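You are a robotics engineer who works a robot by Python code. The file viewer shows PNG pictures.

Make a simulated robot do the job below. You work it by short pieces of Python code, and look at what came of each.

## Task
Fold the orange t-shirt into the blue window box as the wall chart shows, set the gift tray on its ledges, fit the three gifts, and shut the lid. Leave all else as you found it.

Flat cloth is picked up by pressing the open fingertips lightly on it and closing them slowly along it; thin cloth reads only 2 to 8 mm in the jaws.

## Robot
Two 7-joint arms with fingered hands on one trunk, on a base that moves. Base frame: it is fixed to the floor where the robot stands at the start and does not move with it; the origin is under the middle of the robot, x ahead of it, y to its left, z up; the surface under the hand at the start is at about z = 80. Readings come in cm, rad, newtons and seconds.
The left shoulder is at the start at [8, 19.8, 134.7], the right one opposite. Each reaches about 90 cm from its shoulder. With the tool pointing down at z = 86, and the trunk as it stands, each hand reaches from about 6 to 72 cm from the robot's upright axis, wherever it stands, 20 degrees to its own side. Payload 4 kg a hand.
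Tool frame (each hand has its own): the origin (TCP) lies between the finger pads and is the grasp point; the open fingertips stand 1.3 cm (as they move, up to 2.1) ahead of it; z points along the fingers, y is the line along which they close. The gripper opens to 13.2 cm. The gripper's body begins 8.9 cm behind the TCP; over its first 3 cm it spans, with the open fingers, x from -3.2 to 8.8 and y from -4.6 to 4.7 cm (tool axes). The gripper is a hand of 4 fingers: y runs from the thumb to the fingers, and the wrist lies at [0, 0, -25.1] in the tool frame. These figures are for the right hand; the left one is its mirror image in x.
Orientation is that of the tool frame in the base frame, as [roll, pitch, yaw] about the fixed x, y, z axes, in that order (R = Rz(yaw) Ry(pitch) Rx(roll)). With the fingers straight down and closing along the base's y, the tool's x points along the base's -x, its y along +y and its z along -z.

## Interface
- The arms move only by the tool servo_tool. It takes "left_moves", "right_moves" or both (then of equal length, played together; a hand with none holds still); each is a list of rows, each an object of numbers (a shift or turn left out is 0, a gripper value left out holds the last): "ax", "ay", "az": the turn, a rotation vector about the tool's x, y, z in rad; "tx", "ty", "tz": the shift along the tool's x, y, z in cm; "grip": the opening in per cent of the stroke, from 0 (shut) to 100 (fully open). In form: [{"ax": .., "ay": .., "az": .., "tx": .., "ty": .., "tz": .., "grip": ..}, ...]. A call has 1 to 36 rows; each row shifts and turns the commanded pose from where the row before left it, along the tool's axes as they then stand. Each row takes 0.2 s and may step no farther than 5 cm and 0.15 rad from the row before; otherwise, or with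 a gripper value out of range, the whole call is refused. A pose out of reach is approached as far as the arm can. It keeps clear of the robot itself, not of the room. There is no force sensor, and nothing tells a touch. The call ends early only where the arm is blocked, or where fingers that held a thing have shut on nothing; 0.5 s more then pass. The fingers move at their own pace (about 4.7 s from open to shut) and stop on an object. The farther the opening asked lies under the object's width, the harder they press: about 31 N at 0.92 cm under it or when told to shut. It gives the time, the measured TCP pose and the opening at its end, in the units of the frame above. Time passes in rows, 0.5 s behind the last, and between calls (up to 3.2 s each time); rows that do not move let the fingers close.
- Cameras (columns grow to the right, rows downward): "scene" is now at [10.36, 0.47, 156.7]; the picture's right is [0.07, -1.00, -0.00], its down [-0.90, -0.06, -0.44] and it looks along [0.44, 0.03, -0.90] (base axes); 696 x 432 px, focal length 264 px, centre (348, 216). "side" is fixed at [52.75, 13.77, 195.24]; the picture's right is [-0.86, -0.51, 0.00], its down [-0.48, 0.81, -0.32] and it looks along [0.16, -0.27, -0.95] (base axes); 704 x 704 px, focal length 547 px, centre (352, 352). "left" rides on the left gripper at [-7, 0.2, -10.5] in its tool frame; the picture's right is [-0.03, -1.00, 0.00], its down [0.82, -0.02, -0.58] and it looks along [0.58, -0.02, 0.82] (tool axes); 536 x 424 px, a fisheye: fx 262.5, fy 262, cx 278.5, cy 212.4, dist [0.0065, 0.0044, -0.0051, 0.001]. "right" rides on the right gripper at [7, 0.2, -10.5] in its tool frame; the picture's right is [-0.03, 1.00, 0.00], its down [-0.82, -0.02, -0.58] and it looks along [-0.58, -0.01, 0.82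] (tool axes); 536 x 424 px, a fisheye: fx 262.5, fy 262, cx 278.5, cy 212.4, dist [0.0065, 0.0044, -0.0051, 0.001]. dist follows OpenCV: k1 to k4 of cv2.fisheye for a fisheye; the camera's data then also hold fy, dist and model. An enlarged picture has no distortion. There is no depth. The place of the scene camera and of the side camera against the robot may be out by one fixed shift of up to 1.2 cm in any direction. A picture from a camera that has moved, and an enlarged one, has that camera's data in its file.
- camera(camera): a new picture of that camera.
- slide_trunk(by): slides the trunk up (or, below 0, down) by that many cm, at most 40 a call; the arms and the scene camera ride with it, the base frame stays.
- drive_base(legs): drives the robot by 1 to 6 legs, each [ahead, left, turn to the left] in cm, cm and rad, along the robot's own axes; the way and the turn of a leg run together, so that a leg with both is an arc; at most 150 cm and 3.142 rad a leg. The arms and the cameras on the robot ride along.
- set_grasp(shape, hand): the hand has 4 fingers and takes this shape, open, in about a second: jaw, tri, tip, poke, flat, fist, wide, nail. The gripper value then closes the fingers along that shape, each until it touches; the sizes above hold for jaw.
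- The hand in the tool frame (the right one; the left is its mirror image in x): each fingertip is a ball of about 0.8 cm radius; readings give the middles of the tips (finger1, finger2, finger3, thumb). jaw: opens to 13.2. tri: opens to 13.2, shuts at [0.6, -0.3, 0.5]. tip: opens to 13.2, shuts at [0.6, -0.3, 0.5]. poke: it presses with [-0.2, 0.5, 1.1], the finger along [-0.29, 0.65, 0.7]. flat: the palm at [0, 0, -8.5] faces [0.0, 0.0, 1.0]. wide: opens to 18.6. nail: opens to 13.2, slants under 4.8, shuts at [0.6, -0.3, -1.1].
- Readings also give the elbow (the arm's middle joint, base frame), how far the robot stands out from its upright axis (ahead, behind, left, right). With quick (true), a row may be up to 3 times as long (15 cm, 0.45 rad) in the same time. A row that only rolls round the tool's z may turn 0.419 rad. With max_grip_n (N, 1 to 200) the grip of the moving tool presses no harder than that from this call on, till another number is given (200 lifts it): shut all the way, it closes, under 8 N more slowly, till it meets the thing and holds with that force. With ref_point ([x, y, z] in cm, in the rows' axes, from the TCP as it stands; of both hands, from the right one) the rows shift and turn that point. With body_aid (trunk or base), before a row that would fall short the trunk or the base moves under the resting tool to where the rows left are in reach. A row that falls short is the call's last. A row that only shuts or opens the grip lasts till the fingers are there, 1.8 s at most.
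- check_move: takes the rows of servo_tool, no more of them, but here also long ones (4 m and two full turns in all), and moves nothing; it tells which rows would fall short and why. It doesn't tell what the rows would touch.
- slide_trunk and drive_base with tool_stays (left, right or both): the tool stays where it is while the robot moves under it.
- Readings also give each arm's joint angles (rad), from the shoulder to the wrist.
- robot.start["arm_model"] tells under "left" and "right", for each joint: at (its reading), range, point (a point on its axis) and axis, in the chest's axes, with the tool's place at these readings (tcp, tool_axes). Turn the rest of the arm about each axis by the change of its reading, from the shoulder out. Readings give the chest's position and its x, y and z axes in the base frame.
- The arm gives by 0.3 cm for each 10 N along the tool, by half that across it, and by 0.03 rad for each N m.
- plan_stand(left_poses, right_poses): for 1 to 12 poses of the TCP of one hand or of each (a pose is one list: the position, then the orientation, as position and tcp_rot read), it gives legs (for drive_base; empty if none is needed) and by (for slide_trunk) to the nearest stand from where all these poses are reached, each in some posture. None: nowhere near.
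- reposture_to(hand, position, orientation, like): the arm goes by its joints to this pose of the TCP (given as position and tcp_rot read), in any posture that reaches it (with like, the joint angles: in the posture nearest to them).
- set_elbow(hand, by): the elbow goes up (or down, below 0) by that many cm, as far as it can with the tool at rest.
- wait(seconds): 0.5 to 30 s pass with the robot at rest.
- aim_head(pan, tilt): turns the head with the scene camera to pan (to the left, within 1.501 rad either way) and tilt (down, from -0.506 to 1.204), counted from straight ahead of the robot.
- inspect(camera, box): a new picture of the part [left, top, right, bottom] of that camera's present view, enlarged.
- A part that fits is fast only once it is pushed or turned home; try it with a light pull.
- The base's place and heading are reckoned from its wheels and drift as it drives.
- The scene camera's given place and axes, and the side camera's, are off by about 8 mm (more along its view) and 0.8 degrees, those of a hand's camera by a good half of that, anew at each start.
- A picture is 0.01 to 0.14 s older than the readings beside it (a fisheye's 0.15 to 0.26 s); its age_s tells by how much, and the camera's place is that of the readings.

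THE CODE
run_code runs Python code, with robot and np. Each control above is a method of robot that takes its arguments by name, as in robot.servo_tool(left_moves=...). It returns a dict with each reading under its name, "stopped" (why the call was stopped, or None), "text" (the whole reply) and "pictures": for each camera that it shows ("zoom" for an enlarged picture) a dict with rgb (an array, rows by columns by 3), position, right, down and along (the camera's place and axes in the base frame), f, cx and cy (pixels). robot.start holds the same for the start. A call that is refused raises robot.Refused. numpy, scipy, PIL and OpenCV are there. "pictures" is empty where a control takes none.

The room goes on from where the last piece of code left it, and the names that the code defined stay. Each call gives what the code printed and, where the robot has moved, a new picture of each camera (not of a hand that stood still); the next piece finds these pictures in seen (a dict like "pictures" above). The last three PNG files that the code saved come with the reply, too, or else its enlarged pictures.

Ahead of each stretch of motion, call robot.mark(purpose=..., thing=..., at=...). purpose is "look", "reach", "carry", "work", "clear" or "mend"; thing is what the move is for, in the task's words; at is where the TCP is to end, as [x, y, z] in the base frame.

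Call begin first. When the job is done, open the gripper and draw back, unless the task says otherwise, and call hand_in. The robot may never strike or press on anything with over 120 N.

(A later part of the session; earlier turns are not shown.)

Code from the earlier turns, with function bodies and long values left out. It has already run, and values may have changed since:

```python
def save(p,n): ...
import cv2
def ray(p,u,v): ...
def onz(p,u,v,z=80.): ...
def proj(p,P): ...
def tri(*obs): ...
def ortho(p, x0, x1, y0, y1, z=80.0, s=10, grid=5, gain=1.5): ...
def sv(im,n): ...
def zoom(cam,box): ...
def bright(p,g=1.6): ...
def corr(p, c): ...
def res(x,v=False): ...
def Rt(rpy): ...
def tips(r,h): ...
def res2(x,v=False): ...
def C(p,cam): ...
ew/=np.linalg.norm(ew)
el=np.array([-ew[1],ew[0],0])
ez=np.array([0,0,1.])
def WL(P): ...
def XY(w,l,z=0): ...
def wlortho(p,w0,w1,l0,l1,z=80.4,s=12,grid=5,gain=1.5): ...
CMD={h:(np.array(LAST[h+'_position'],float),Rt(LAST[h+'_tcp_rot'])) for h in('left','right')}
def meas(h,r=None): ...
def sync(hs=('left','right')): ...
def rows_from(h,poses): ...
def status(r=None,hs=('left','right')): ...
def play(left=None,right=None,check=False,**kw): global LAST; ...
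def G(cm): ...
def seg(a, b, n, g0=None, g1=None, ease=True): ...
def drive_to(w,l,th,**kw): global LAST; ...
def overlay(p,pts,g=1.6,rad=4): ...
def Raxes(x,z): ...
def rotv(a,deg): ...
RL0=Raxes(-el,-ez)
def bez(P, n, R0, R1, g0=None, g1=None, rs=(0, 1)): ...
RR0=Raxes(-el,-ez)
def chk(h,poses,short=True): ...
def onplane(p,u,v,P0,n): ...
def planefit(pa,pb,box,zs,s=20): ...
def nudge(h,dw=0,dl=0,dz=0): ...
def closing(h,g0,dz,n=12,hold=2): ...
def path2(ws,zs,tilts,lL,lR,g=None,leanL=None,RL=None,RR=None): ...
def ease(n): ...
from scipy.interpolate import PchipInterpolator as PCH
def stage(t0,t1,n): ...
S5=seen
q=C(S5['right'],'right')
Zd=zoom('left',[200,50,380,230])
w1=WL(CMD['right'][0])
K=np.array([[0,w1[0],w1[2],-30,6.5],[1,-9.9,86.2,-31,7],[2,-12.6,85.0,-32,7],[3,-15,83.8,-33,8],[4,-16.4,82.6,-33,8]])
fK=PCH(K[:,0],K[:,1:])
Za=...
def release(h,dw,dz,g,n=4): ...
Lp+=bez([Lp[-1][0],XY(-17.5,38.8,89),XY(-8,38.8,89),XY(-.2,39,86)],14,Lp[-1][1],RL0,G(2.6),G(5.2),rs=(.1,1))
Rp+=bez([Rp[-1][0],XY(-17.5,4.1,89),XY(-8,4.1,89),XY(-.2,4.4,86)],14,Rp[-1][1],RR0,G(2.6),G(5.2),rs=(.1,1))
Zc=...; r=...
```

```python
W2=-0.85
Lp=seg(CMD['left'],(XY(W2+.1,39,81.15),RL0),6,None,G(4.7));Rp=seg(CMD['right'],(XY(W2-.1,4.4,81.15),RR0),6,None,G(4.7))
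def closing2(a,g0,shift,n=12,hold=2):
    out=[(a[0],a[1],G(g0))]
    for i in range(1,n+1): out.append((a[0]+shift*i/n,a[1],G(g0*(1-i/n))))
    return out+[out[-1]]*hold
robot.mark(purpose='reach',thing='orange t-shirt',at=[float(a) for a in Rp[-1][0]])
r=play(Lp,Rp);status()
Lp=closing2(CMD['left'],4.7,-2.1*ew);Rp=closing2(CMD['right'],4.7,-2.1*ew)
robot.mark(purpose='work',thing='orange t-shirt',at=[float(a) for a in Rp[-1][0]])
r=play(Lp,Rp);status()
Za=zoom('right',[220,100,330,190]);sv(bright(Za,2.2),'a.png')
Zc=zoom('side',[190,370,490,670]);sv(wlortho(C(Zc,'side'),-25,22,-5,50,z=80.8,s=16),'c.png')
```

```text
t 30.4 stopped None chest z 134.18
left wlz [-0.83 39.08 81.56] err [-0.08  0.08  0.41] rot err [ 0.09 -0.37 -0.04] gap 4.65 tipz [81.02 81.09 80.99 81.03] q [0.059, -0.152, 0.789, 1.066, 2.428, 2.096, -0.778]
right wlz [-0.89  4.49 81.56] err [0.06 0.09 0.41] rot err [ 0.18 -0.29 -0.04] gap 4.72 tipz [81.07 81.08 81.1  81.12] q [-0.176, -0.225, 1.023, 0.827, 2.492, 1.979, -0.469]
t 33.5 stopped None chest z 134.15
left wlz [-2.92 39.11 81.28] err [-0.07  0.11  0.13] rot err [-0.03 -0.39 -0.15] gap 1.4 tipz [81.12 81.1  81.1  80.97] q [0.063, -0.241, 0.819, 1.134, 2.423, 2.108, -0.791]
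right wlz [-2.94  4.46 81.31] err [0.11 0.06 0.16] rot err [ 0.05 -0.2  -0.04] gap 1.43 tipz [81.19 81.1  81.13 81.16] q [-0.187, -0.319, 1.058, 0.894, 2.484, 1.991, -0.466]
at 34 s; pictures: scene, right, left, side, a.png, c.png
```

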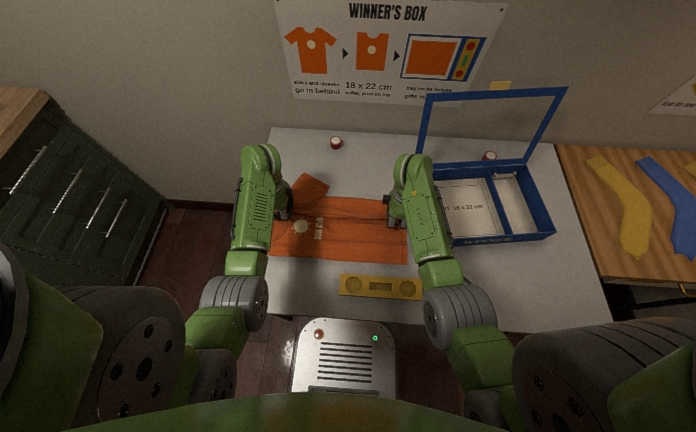

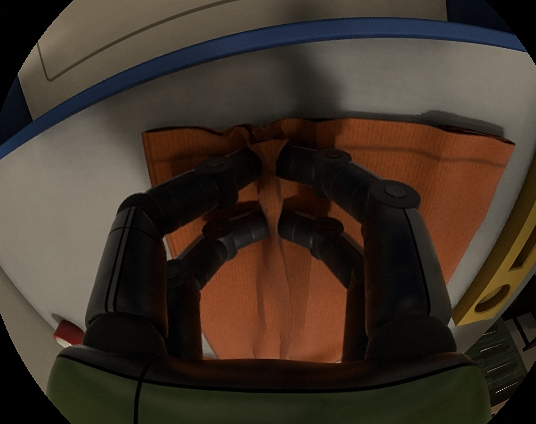

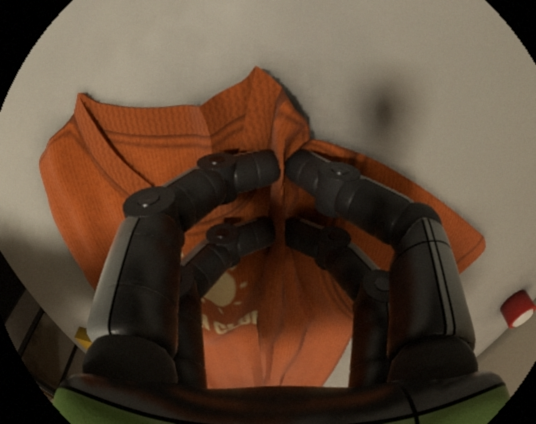

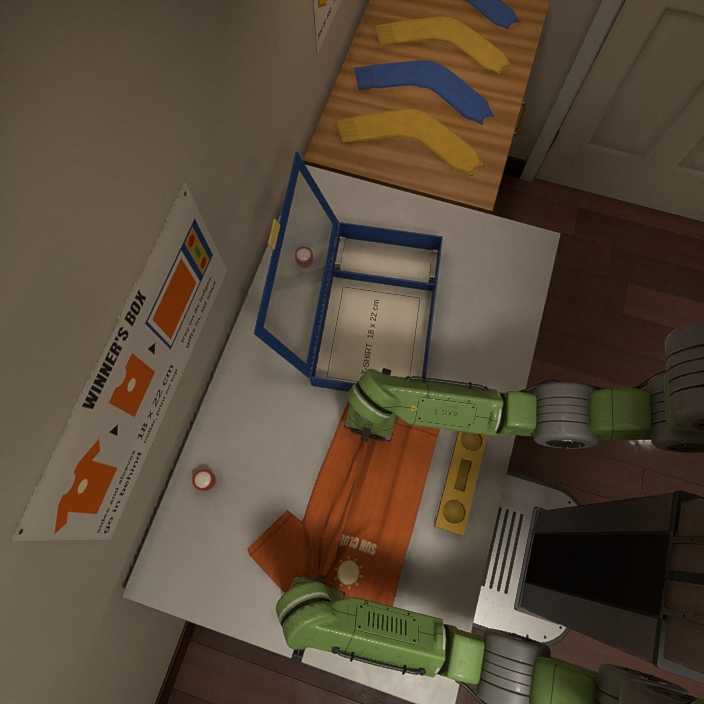

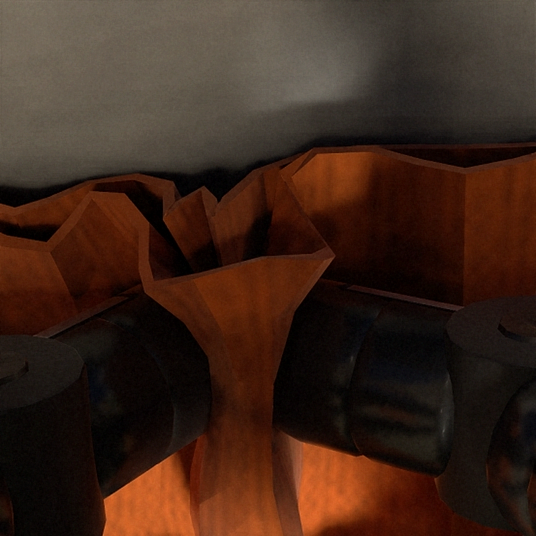

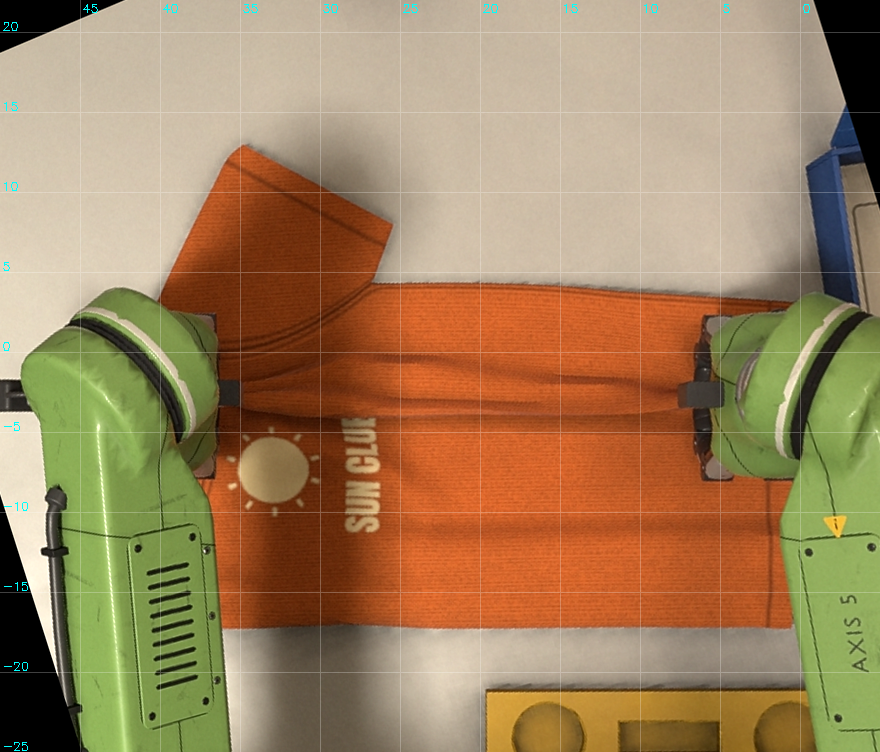

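```python
def stage(t0,t1,n,lL=39,lR=4.4):
    P=fK(t0+(t1-t0)*np.arange(1,n+1)/n);return path2(P[:,0],P[:,1],P[:,2],lL,lR,leanL=P[:,3])
w1=WL(CMD['right'][0])
K=np.array([[0,-2.95,81.15,0,0],[1,-4.3,84.3,0,0],[2,-8.3,88.6,3,0],[3,-13,92.6,10,0],[4,-17,95.0,18,0]])
fK=PCH(K[:,0],K[:,1:])
Lp,Rp=stage(0,4,15);r=play(Lp,Rp,check=True)
if 'every row' in r['text']:
    robot.mark(purpose='work',thing='orange t-shirt',at=[float(a) for a in Rp[-1][0]])
    r=play(Lp,Rp);status()
    Zb=zoom('scene',[260,150,440,320]);sv(bright(Zb),'b.png')
    Za=zoom('right',[200,50,360,200]);sv(bright(Za,2.4),'a.png')
    Zc=zoom('side',[230,380,490,640]);sv(bright(Zc),'c.png')
```

```text
left hand would fall short: row 14, 15 (row 14: joint 3, 6 at its end (1 is at the shoulder); short by 0.9 cm and 0.035 rad; the last pose is in reach with the trunk moved by 5.0 cm; with body_aid the robot looks for a place from which the rows are in reach)
right hand would fall short: row 14, 15 (row 14: joint 3, 6 at its end (1 is at the shoulder); short by 0.7 cm and 0.017 rad; the last pose is in reach with the trunk moved by 5.0 cm; with body_aid the robot looks for a place from which the rows are in reach)
left fingertips at the last pose, as now bent (base frame): [[37.6, 25.5, 95.2], [38.3, 22.0, 95.1], [39.8, 22.3, 94.6], [39.1, 25.8, 94.6]]
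right fingertips at the last pose, as now bent (base frame): [[46.4, -11.7, 95.2], [45.4, -8.2, 95.1], [47.0, -7.8, 94.6], [47.8, -11.3, 94.6]]
at 34 s; pictures: scene, side
```

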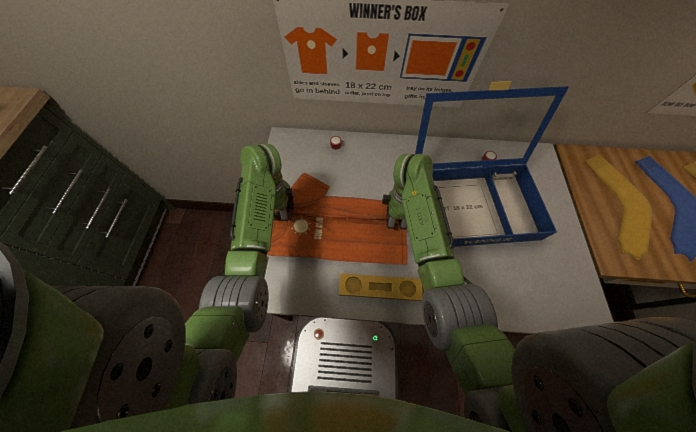

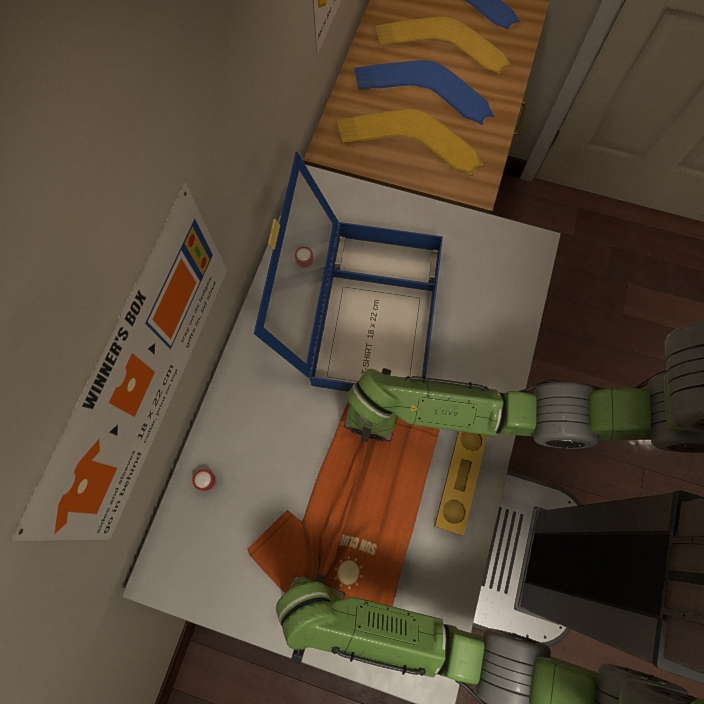

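```python
K=np.array([[0,-2.95,81.15,0,0],[1,-4.3,84.3,0,0],[2,-8.3,88.6,2,0],[3,-13,92.6,6,0],[4,-17,95.0,10,0]])
fK=PCH(K[:,0],K[:,1:]);Lp,Rp=stage(0,4,15)
K2=np.array([[0,-17,95.0,10,0],[1,-12.3,92.9,17,0],[2,-9.5,90.3,23,0],[3,-6.3,87.0,27,0],[4,-2.4,85.3,28,0],[5,-1.5,84,28,0],[6,-1.3,82.8,28,0]])
fK=PCH(K2[:,0],K2[:,1:]);Lq,Rq=stage(0,6,18)
r=play(Lp+Lq,Rp+Rq,check=True)
if 'every row' in r['text']:
    robot.mark(purpose='work',thing='orange t-shirt',at=[float(a) for a in Rp[-1][0]])
    r=play(Lp,Rp);status()
    Zb=zoom('scene',[260,150,440,320]);sv(bright(Zb),'b.png')
    Za=zoom('right',[200,50,360,200]);sv(bright(Za,2.4),'a.png')
    Zc=zoom('side',[230,380,490,640]);sv(bright(Zc),'c.png')
```

```text
every row is in reach
left fingertips at the last pose, as now bent (base frame): [[53.0, 29.1, 83.1], [53.7, 25.5, 83.1], [55.1, 25.8, 82.3], [54.4, 29.4, 82.3]]
right fingertips at the last pose, as now bent (base frame): [[61.8, -8.1, 83.1], [60.8, -4.6, 83.1], [62.3, -4.3, 82.3], [63.1, -7.8, 82.3]]
t 37.9 stopped None chest z 134.92
left wlz [-17.23  39.05  95.03] err [-0.23  0.05  0.03] rot err [-0.09 -0.13 -0.04] gap 1.39 tipz [95.   95.   94.71 94.56] q [0.084, -0.955, 1.58, 1.264, 1.833, 2.859, -1.388]
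right wlz [-16.94   4.46  95.07] err [0.06 0.06 0.07] rot err [-0.11 -0.02  0.08] gap 1.4 tipz [95.06 95.   94.66 94.76] q [-0.246, -0.918, 1.595, 1.206, 1.929, 2.824, -0.991]
at 38 s; pictures: scene, right, left, side, b.png, a.png, c.png
```

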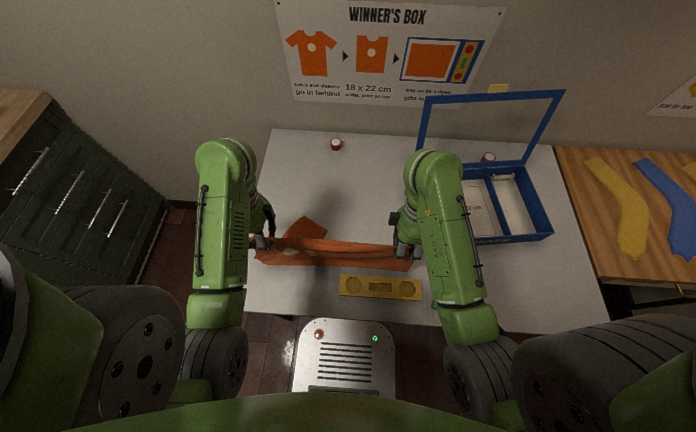

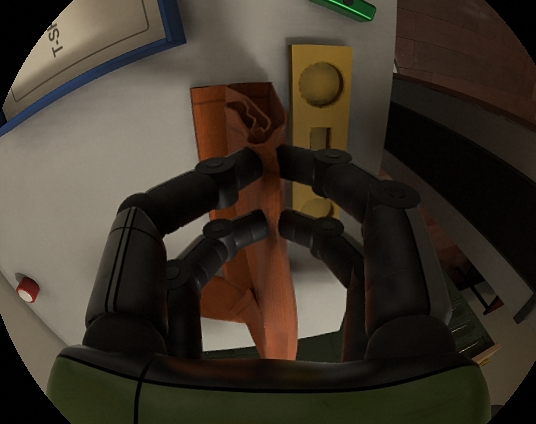

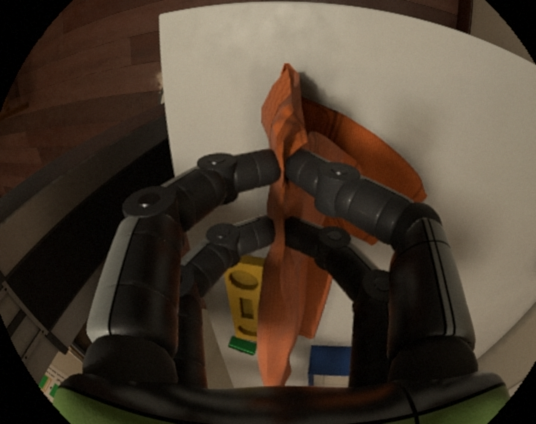

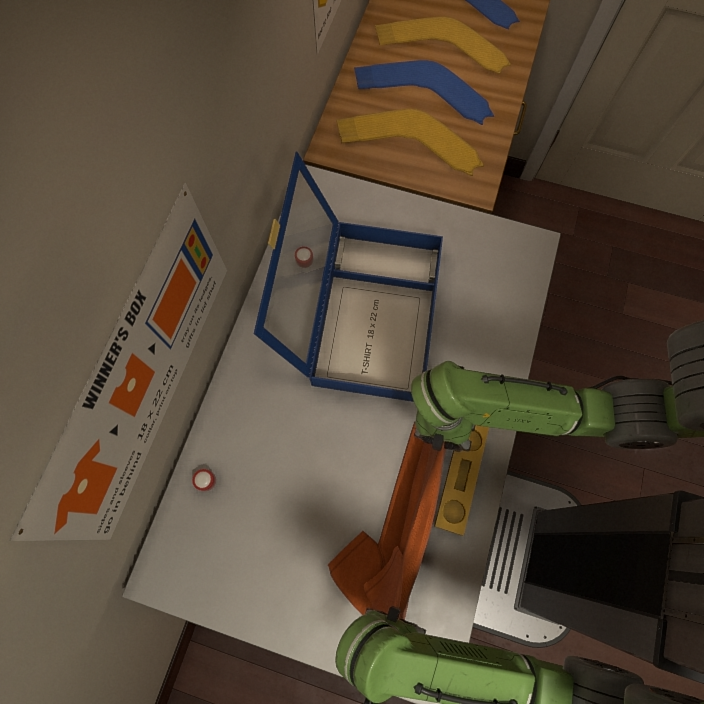

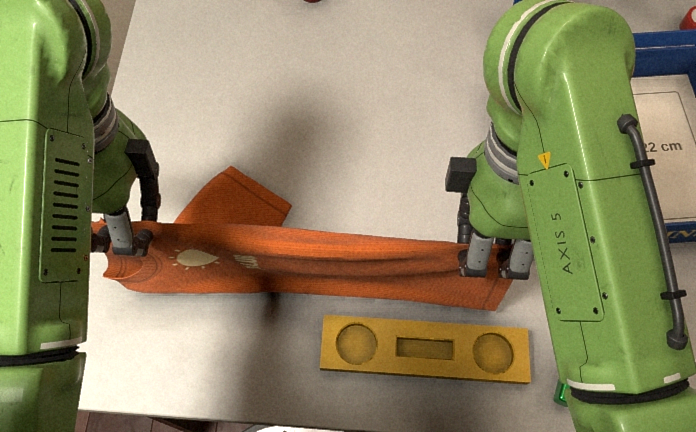

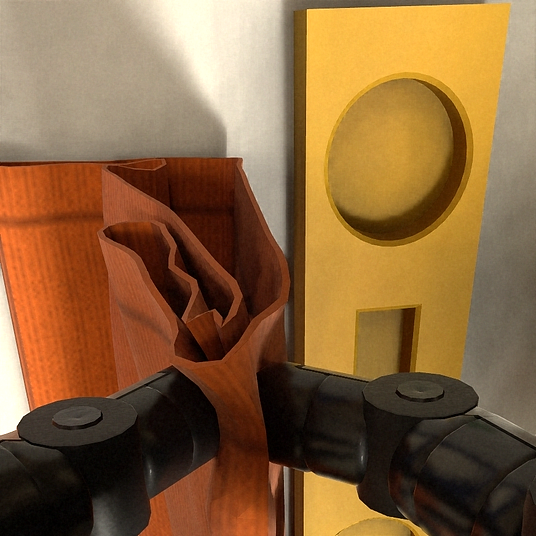

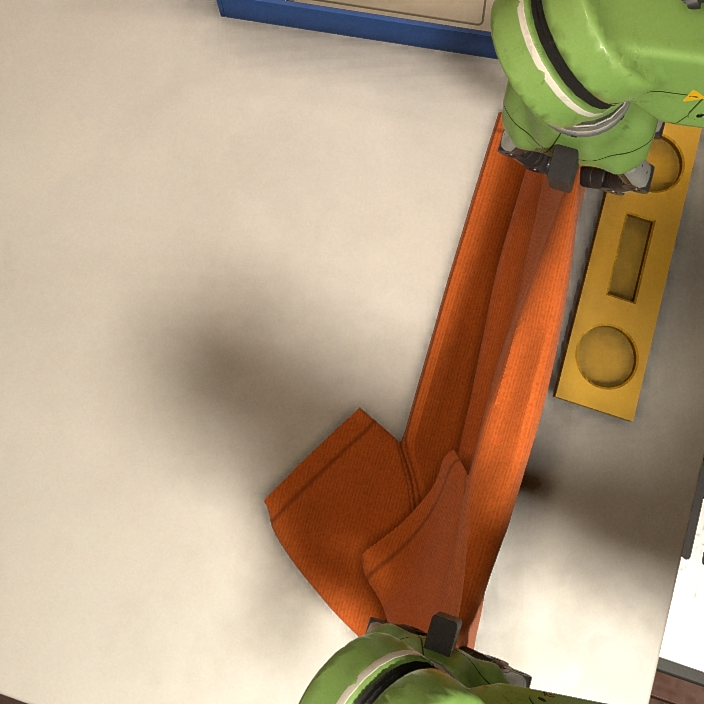

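```python
S6=seen
Zd=zoom('left',[250,70,440,260]);sv(bright(Zd,2.2),'a.png')
Ze=zoom('right',[170,200,330,360]);sv(bright(Ze,2.2),'b.png')
qs=C(Zc,'side');ql=C(Zd,'left')
im=bright(Zd,2.2).copy()
for uv in((363,552),(453,451)):
    for z in(81,82,83,84,86,88):
        P=onz(qs,*uv,z);a=proj(ql,P)[0];cv2.circle(im,(int(a[0]),int(a[1])),3,(0,255,0),1);cv2.putText(im,str(z),(int(a[0])+4,int(a[1])),0,.35,(0,255,0),1)
        print(uv,WL(P))
sv(im,'a.png')
sv(wlortho(qs,-25,10,-5,45,z=80.6,s=16),'c.png')
```

```text
(363, 552) [-10.87  33.94  81.  ]
(363, 552) [-10.83  33.87  82.  ]
(363, 552) [-10.79  33.81  83.  ]
(363, 552) [-10.75  33.74  84.  ]
(363, 552) [-10.66  33.6   86.  ]
(363, 552) [-10.58  33.46  88.  ]
(453, 451) [-15.11  25.49  81.  ]
(453, 451) [-15.03  25.49  82.  ]
(453, 451) [-14.95  25.5   83.  ]
(453, 451) [-14.87  25.51  84.  ]
(453, 451) [-14.71  25.52  86.  ]
(453, 451) [-14.55  25.53  88.  ]
at 39 s; pictures: b.png, a.png, c.png
```

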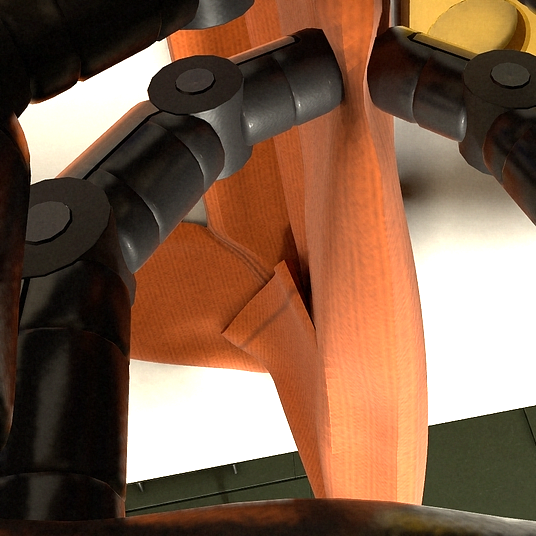

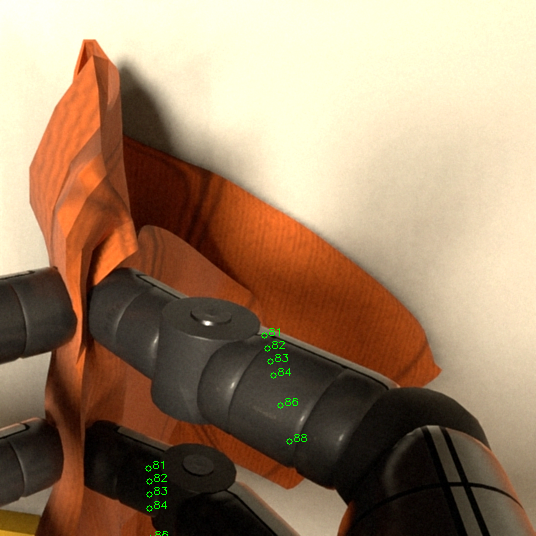

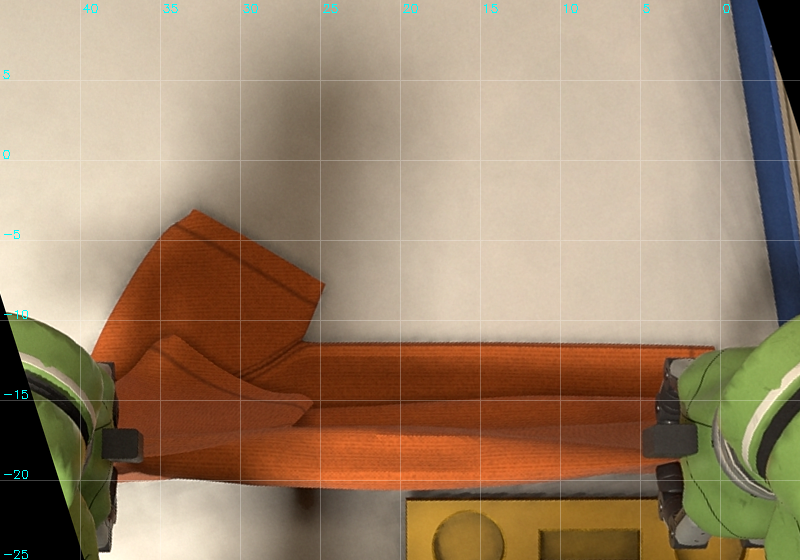

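```python
qr=C(Ze,'right')
for a,b in(((363,552),(222,331)),((453,451),(284,261))):
    X,e=tri((qs,*a),(qr,*b));print(WL(X),e)
X,e=tri((qs,402,444),(qr,209,226));print('near armpit',WL(X),e)
qa=C(Za,'right')
for nm,uv in(('flap tip',(100,232)),('foot',(106,168)),('inner',(165,162)),('near fold',(242,160))):
    print(nm,[WL(onplane(qa,*uv,XY(0,l,0),el)) for l in(.3,.7,1.1)],WL(onz(qa,*uv,80.8)))
```

```text
[-10.9   33.94  81.09] [np.float64(0.034277343510472055), np.float64(0.034277343510466525)]
[-14.86  25.5   83.8 ] [np.float64(0.03024225502728604), np.float64(0.030242255027275632)]
near armpit [-11.41  26.14  80.52] [np.float64(0.05357937118691027), np.float64(0.05357937118692066)]
flap tip [array([-14.99,   0.3 ,  92.37]), array([-14.93,   0.7 ,  90.34]), array([-14.86,   1.1 ,  88.31])] [-14.62   2.58  80.8 ]
foot [array([-15.12,   0.3 ,  84.93]), array([-15.07,   0.7 ,  81.78]), array([-15.02,   1.1 ,  78.62])] [-15.05   0.82  80.8 ]
inner [array([-16.62,   0.3 ,  84.35]), array([-16.8 ,   0.7 ,  81.11]), array([-16.98,   1.1 ,  77.87])] [-16.81   0.74  80.8 ]
near fold [array([-18.58,   0.3 ,  84.65]), array([-19.05,   0.7 ,  81.45]), array([-19.53,   1.1 ,  78.25])] [-19.15   0.78  80.8 ]
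at 39 s; pictures: none, as the robot has not moved
```

```python
def P2(w,l,z,t,h,lean=0): return (XY(w,l,z),rotv(ew,lean)@rotv(el,t)@(RL0 if h=='left' else RR0))
Lp=seg(CMD['left'],P2(-18.8,38.9,98.4,3,'left'),5);Rp=seg(CMD['right'],P2(-18,4.4,96,7,'right'),5)
r=play(Lp,Rp,check=True)
if 'every row' in r['text']:
    r=play(Lp,Rp);status()
    Zc=zoom('side',[230,380,490,640]);sv(bright(Zc),'c.png')
    Ze=zoom('right',[170,200,330,360]);sv(bright(Ze,2.2),'b.png')
```

```text
every row is in reach
left fingertips at the last pose, as now bent (base frame): [[35.9, 25.0, 98.4], [36.7, 21.5, 98.3], [38.2, 21.8, 98.2], [37.5, 25.3, 98.2]]
right fingertips at the last pose, as now bent (base frame): [[45.4, -11.9, 95.9], [44.5, -8.4, 96.0], [46.1, -8.1, 95.8], [47.0, -11.5, 95.8]]
t 40.7 stopped None chest z 134.92
left wlz [-19.06  38.95  98.46] err [-0.26  0.05  0.06] rot err [0.07 0.21 0.19] gap 1.39 tipz [98.35 98.32 98.22 98.1 ] q [0.094, -1.131, 1.573, 1.559, 1.855, 2.843, -1.379]
right wlz [-18.02   4.45  96.07] err [-0.02  0.05  0.07] rot err [ 0.12  0.23 -0.04] gap 1.4 tipz [96.01 95.97 95.71 95.8 ] q [-0.264, -0.998, 1.576, 1.349, 1.934, 2.81, -0.963]
at 41 s; pictures: scene, right, left, side, c.png, b.png
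```

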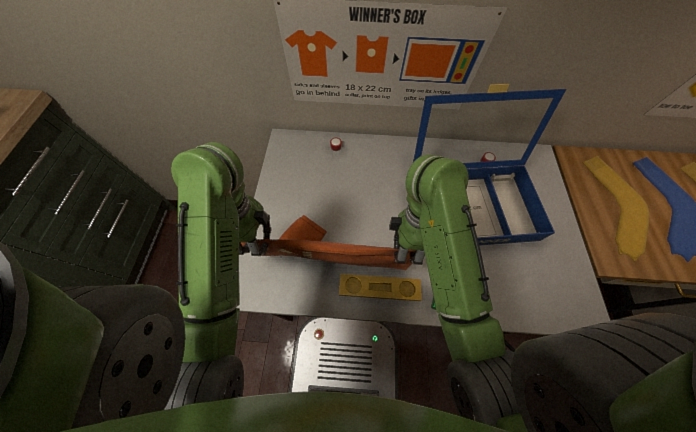

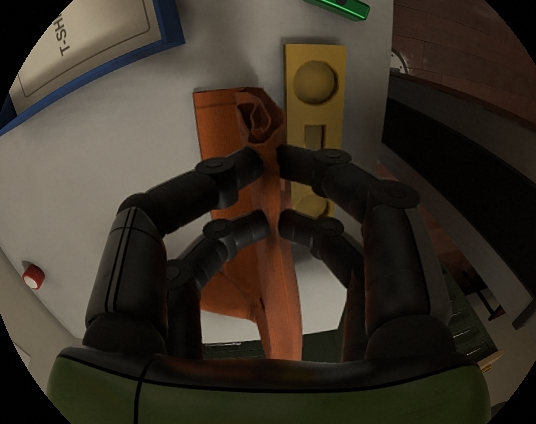

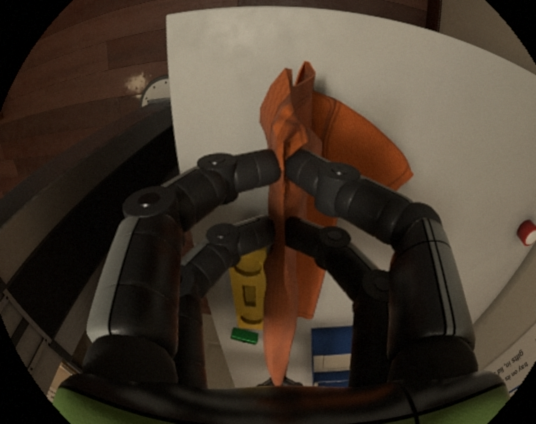

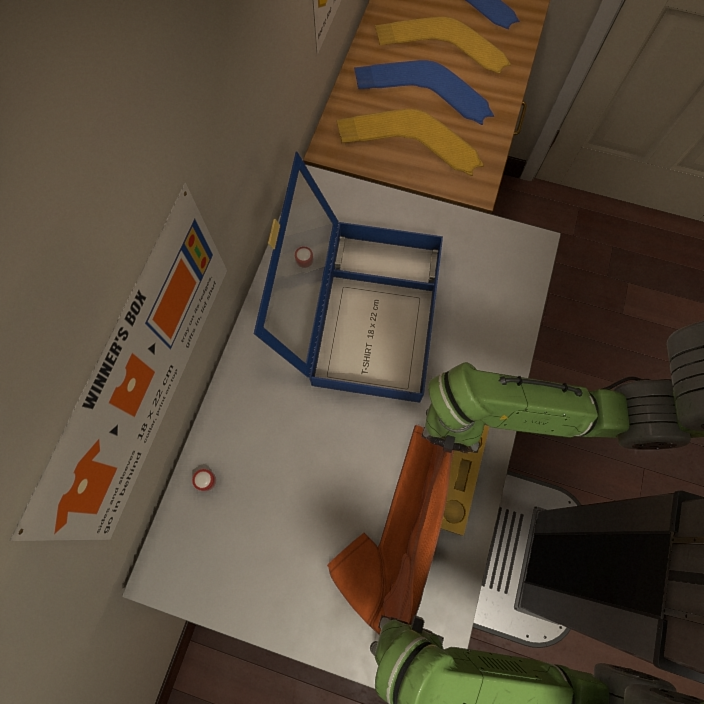

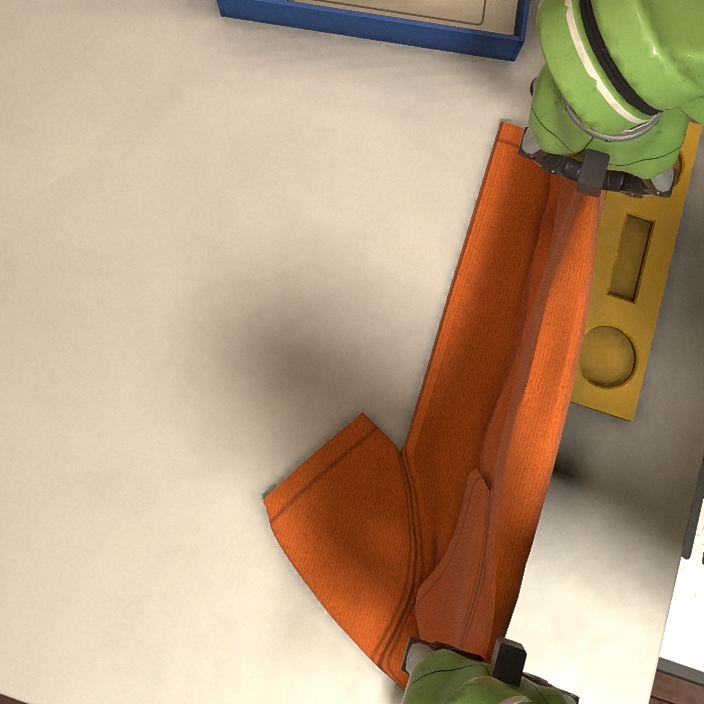

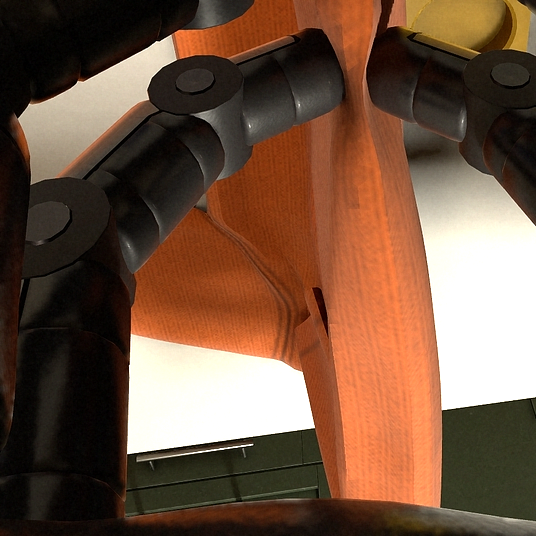

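```python
qs=C(Zc,'side');qr=C(Ze,'right')
for a,b in(((416,596),(297,330)),((478,470),(315,288)),((405,450),(205,209))):
    X,e=tri((qs,*a),(qr,*b));print(WL(X),e)
print(WL(onz(qs,502,121,80.6)))
Za=zoom('right',[180,70,320,170]);sv(bright(Za,2.4),'a.png')
Zd=zoom('left',[240,50,400,210]);sv(bright(Zd,2.2),'b.png')
```

```text
[-15.27  35.47  82.06] [np.float64(0.06377705384470592), np.float64(0.06377705384471352)]
[-16.67  26.18  86.18] [np.float64(0.018009556160872194), np.float64(0.018009556160887556)]
[-11.61  26.44  80.58] [np.float64(0.181068421455886), np.float64(0.18106842145588534)]
[-12.06   0.97  80.6 ]
at 41 s; pictures: a.png, b.png
```

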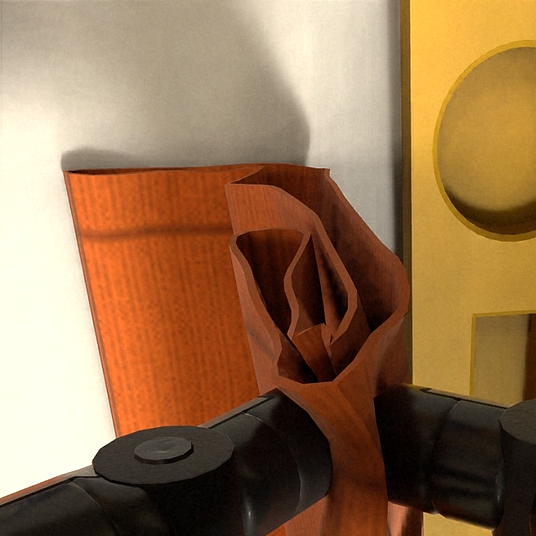

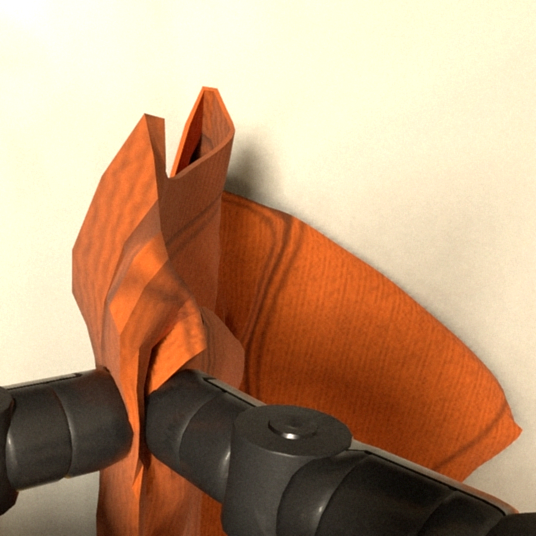

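```python
def stage2(KL,KR,n,t0=None,t1=None):
    KL=np.array(KL,float);KR=np.array(KR,float);t=np.arange(len(KL))
    t0=0 if t0 is None else t0;t1=len(KL)-1 if t1 is None else t1
    ts=t0+(t1-t0)*np.arange(1,n+1)/n
    return [(*P2(*a,'left'),None) for a in PCH(t,KL)(ts)],[(*P2(*a,'right'),None) for a in PCH(t,KR)(ts)]
KL=[[-18.8,38.9,98.4,3],[-17,39,96.8,7],[-13.2,39,95.7,12],[-9.6,39,93.4,19],[-7.6,39,89.8,25]]
KR=[[-18,4.4,96,7],[-16.7,4.4,95.2,9],[-13.4,4.4,94.5,13],[-10.1,4.4,92.7,19],[-8,4.4,89.6,25]]
Lp,Rp=stage2(KL,KR,16);r=play(Lp,Rp,check=True)
if 'every row' in r['text']:
    robot.mark(purpose='work',thing='orange t-shirt',at=[float(a) for a in XY(-1.7,4.4,82.8)])
    r=play(Lp,Rp);status()
    Zc=zoom('side',[230,380,490,640]);sv(bright(Zc),'c.png')
    Za=zoom('right',[180,60,360,190]);sv(bright(Za,2.4),'a.png')
    Zd=zoom('left',[200,40,420,260]);sv(bright(Zd,2.2),'b.png')
```

```text
left hand would fall short: row 7 (row 7: joint 3, 6 at its end (1 is at the shoulder); short by 1.0 cm and 0.035 rad; another posture of the arm reaches the last pose; with body_aid the robot looks for a place from which the rows are in reach)
left fingertips at the last pose, as now bent (base frame): [[46.8, 27.6, 90.1], [47.5, 24.1, 90.0], [48.9, 24.4, 89.3], [48.2, 27.9, 89.3]]
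right fingertips at the last pose, as now bent (base frame): [[55.2, -9.6, 89.8], [54.3, -6.2, 89.9], [55.7, -5.8, 89.2], [56.6, -9.3, 89.2]]
at 41 s; pictures: scene, side
```

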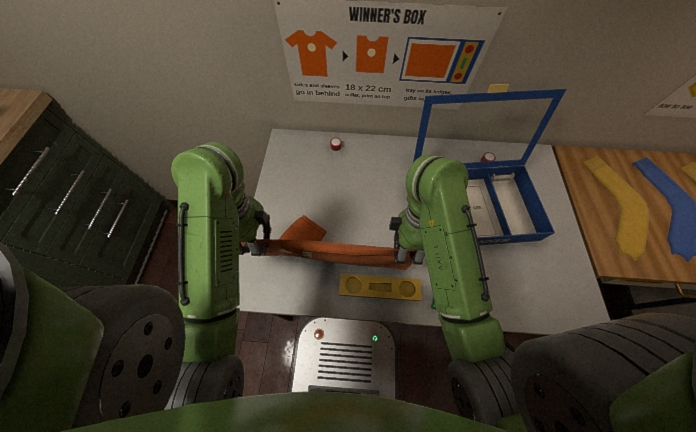

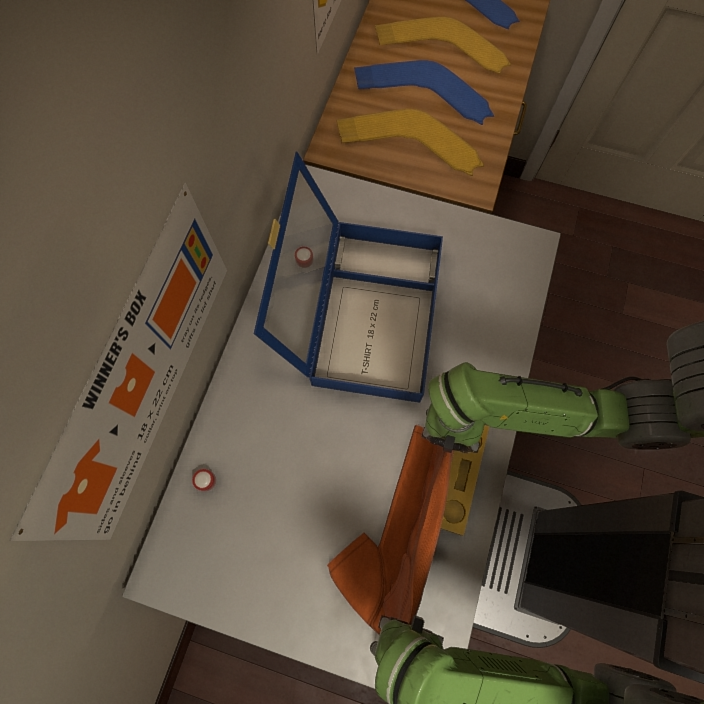

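```python
KL=[[-18.8,38.9,98.4,3],[-17,39,96.8,5],[-13.2,39,95.7,8],[-9.6,39,93.4,14],[-7.6,39,89.8,22]]
KR=[[-18,4.4,96,7],[-16.7,4.4,95.2,8],[-13.4,4.4,94.5,10],[-10.1,4.4,92.7,15],[-8,4.4,89.6,22]]
Lp,Rp=stage2(KL,KR,16);r=play(Lp,Rp,check=True)
if 'every row' in r['text']:
    robot.mark(purpose='work',thing='orange t-shirt',at=[float(a) for a in XY(-1.7,4.4,82.8)])
    r=play(Lp,Rp);status()
    Zc=zoom('side',[230,380,490,640]);sv(bright(Zc),'c.png')
    Za=zoom('right',[180,60,360,190]);sv(bright(Za,2.4),'a.png')
    Zd=zoom('left',[200,40,420,260]);sv(bright(Zd,2.2),'b.png')
```

```text
every row is in reach
left fingertips at the last pose, as now bent (base frame): [[46.9, 27.6, 90.0], [47.5, 24.1, 90.0], [49.0, 24.4, 89.4], [48.3, 28.0, 89.3]]
right fingertips at the last pose, as now bent (base frame): [[55.2, -9.7, 89.8], [54.3, -6.2, 89.8], [55.7, -5.8, 89.2], [56.6, -9.3, 89.2]]
t 44.7 stopped None chest z 134.92
left wlz [-7.79 39.08 89.91] err [-0.19  0.08  0.11] rot err [-0.1  -0.34  0.14] gap 1.39 tipz [90.02 90.05 89.43 89.28] q [0.058, -0.222, 1.286, 0.618, 1.829, 2.855, -1.358]
right wlz [-8.06  4.47 89.67] err [-0.06  0.07  0.07] rot err [-0.04 -0.33  0.19] gap 1.38 tipz [89.8  89.76 89.11 89.18] q [-0.169, -0.216, 1.283, 0.609, 1.97, 2.801, -1.049]
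at 45 s; pictures: scene, right, left, side, c.png, a.png, b.png
```

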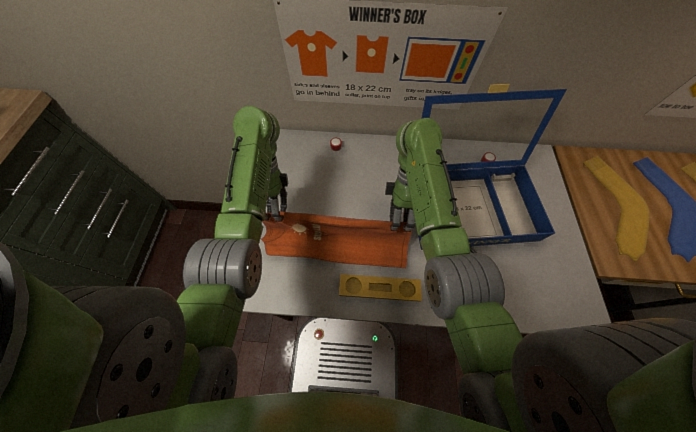

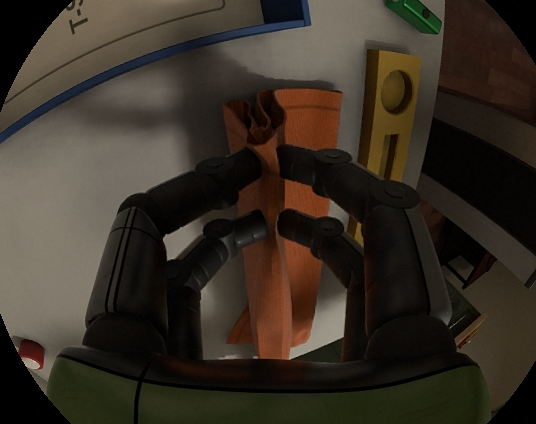

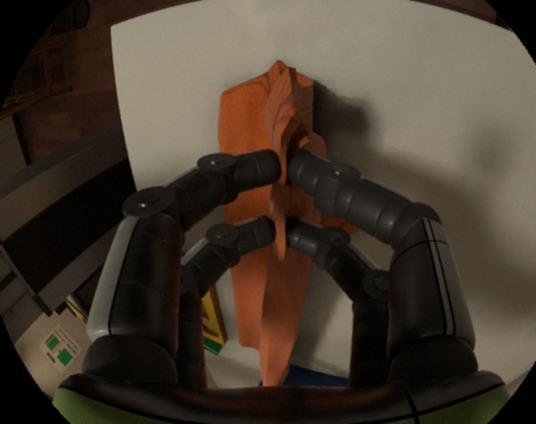

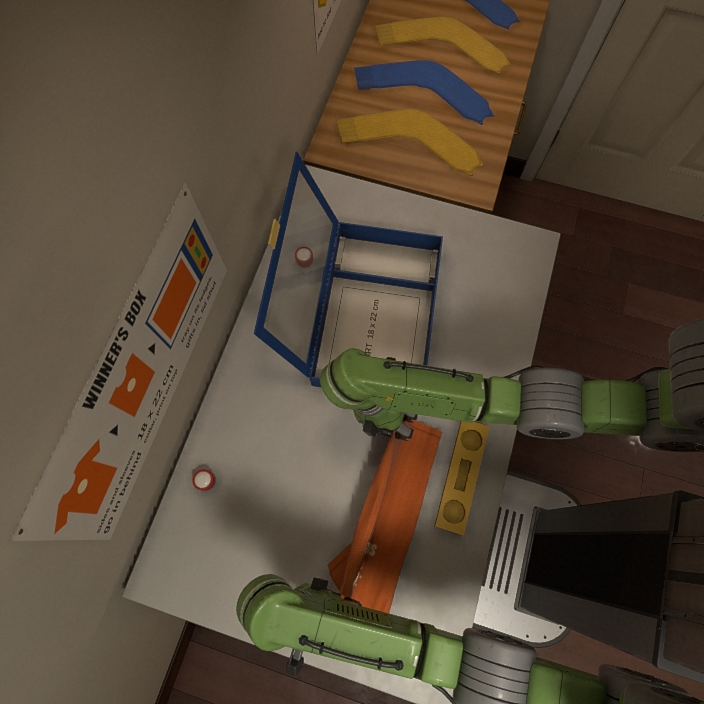

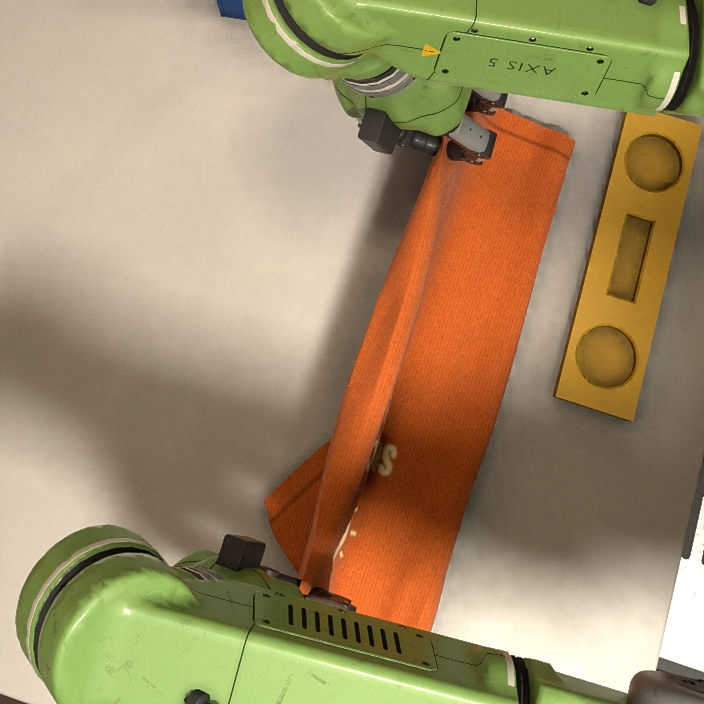

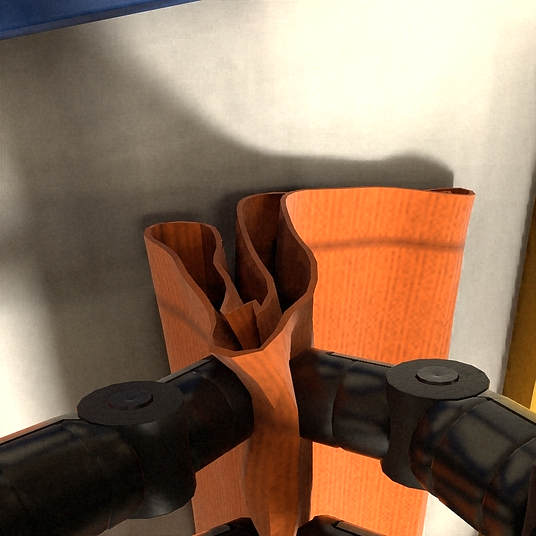

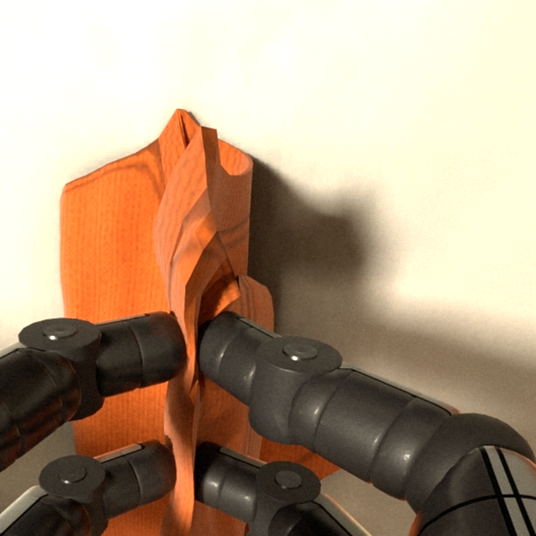

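```python
qa=C(Za,'right');qs=C(Zc,'side')
for nm,uv in(('flap outer',(146,232)),('flap inner',(215,228)),('back bend',(240,203)),('front bend',(284,200)),('near fold',(474,193))):
    print(nm,[WL(onplane(qa,*uv,XY(0,l,0),el)) for l in(.4,.8,1.2)])
print('near edge',[WL(onz(qs,*uv,81)) for uv in((574,142),(520,340),(470,500),(437,620))])
X,e=tri((qs,574,142),(qa,474,193));print(WL(X),e)
Ze=zoom('right',[190,220,350,380]);sv(bright(Ze,2.2),'b.png')
```

```text
flap outer [array([-6.63,  0.4 , 86.02]), array([-6.98,  0.8 , 83.98]), array([-7.32,  1.2 , 81.95])]
flap inner [array([-7.94,  0.4 , 86.28]), array([-8.48,  0.8 , 84.28]), array([-9.02,  1.2 , 82.28])]
back bend [array([-9.23,  0.4 , 83.9 ]), array([-9.95,  0.8 , 81.55]), array([-10.68,   1.2 ,  79.2 ])]
front bend [array([-10.26,   0.4 ,  84.02]), array([-11.14,   0.8 ,  81.69]), array([-12.02,   1.2 ,  79.36])]
near fold [array([-14.61,   0.4 ,  85.29]), array([-16.13,   0.8 ,  83.15]), array([-17.64,   1.2 ,  81.  ])]
near edge [array([-17.8 ,   0.96,  81.  ]), array([-17.71,  16.51,  81.  ]), array([-17.2 ,  28.31,  81.  ]), array([-17.14,  36.59,  81.  ])]
[-17.72   1.09  81.03] [np.float64(0.1399960068686356), np.float64(0.13999600686863387)]
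at 45 s; pictures: b.png
```

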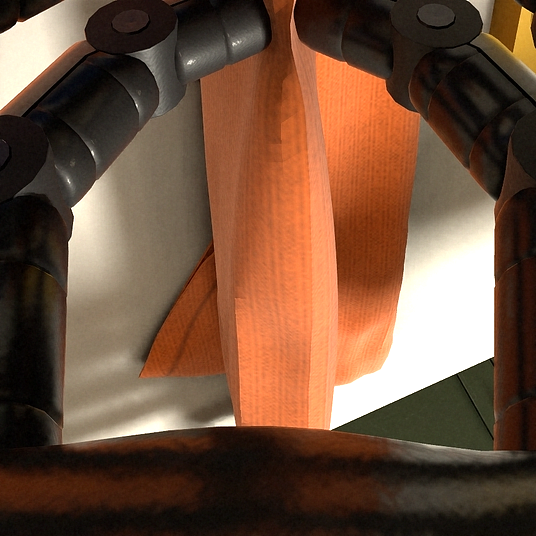

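```python
KL=[[-7.6,39,89.8,22],[-7.0,39,87.5,26],[-4.3,39,86.3,27],[-2.0,39,85.1,27],[-1.2,39,83.9,27],[-1.0,39,83,27]]
KR=[[-8,4.4,89.6,22],[-7.5,4.4,87.3,26],[-4.8,4.4,86.2,27],[-2.5,4.4,85.0,27],[-1.7,4.4,83.8,27],[-1.5,4.4,82.7,27]]
Lp,Rp=stage2(KL,KR,14);r=play(Lp,Rp,check=True)
if 'every row' in r['text']:
    r=play(Lp,Rp);status()
    Zc=zoom('side',[230,380,490,640]);sv(wlortho(C(Zc,'side'),-25,15,-5,48,z=81,s=16),'c.png')
    Za=zoom('right',[180,60,360,190]);sv(bright(Za,2.4),'a.png')
    Zd=zoom('left',[200,40,420,260]);sv(bright(Zd,2.2),'b.png')
```

```text
every row is in reach
left fingertips at the last pose, as now bent (base frame): [[53.3, 29.1, 83.3], [54.0, 25.6, 83.3], [55.3, 25.9, 82.6], [54.7, 29.4, 82.5]]
right fingertips at the last pose, as now bent (base frame): [[61.5, -8.2, 82.9], [60.6, -4.7, 83.0], [62.0, -4.4, 82.3], [62.9, -7.9, 82.2]]
t 49.1 stopped None chest z 134.92
left wlz [-1.16 39.08 83.15] err [-0.16  0.08  0.15] rot err [-0.   -0.51 -0.04] gap 1.38 tipz [83.32 83.36 82.62 82.46] q [0.045, 0.391, 0.497, 0.611, 2.084, 2.564, -1.091]
right wlz [-1.53  4.49 82.77] err [-0.03  0.09  0.07] rot err [ 0.09 -0.37  0.19] gap 1.36 tipz [82.96 82.84 82.16 82.21] q [-0.141, 0.386, 0.532, 0.553, 2.225, 2.499, -0.833]
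at 50 s; pictures: scene, right, left, side, c.png, a.png, b.png
```

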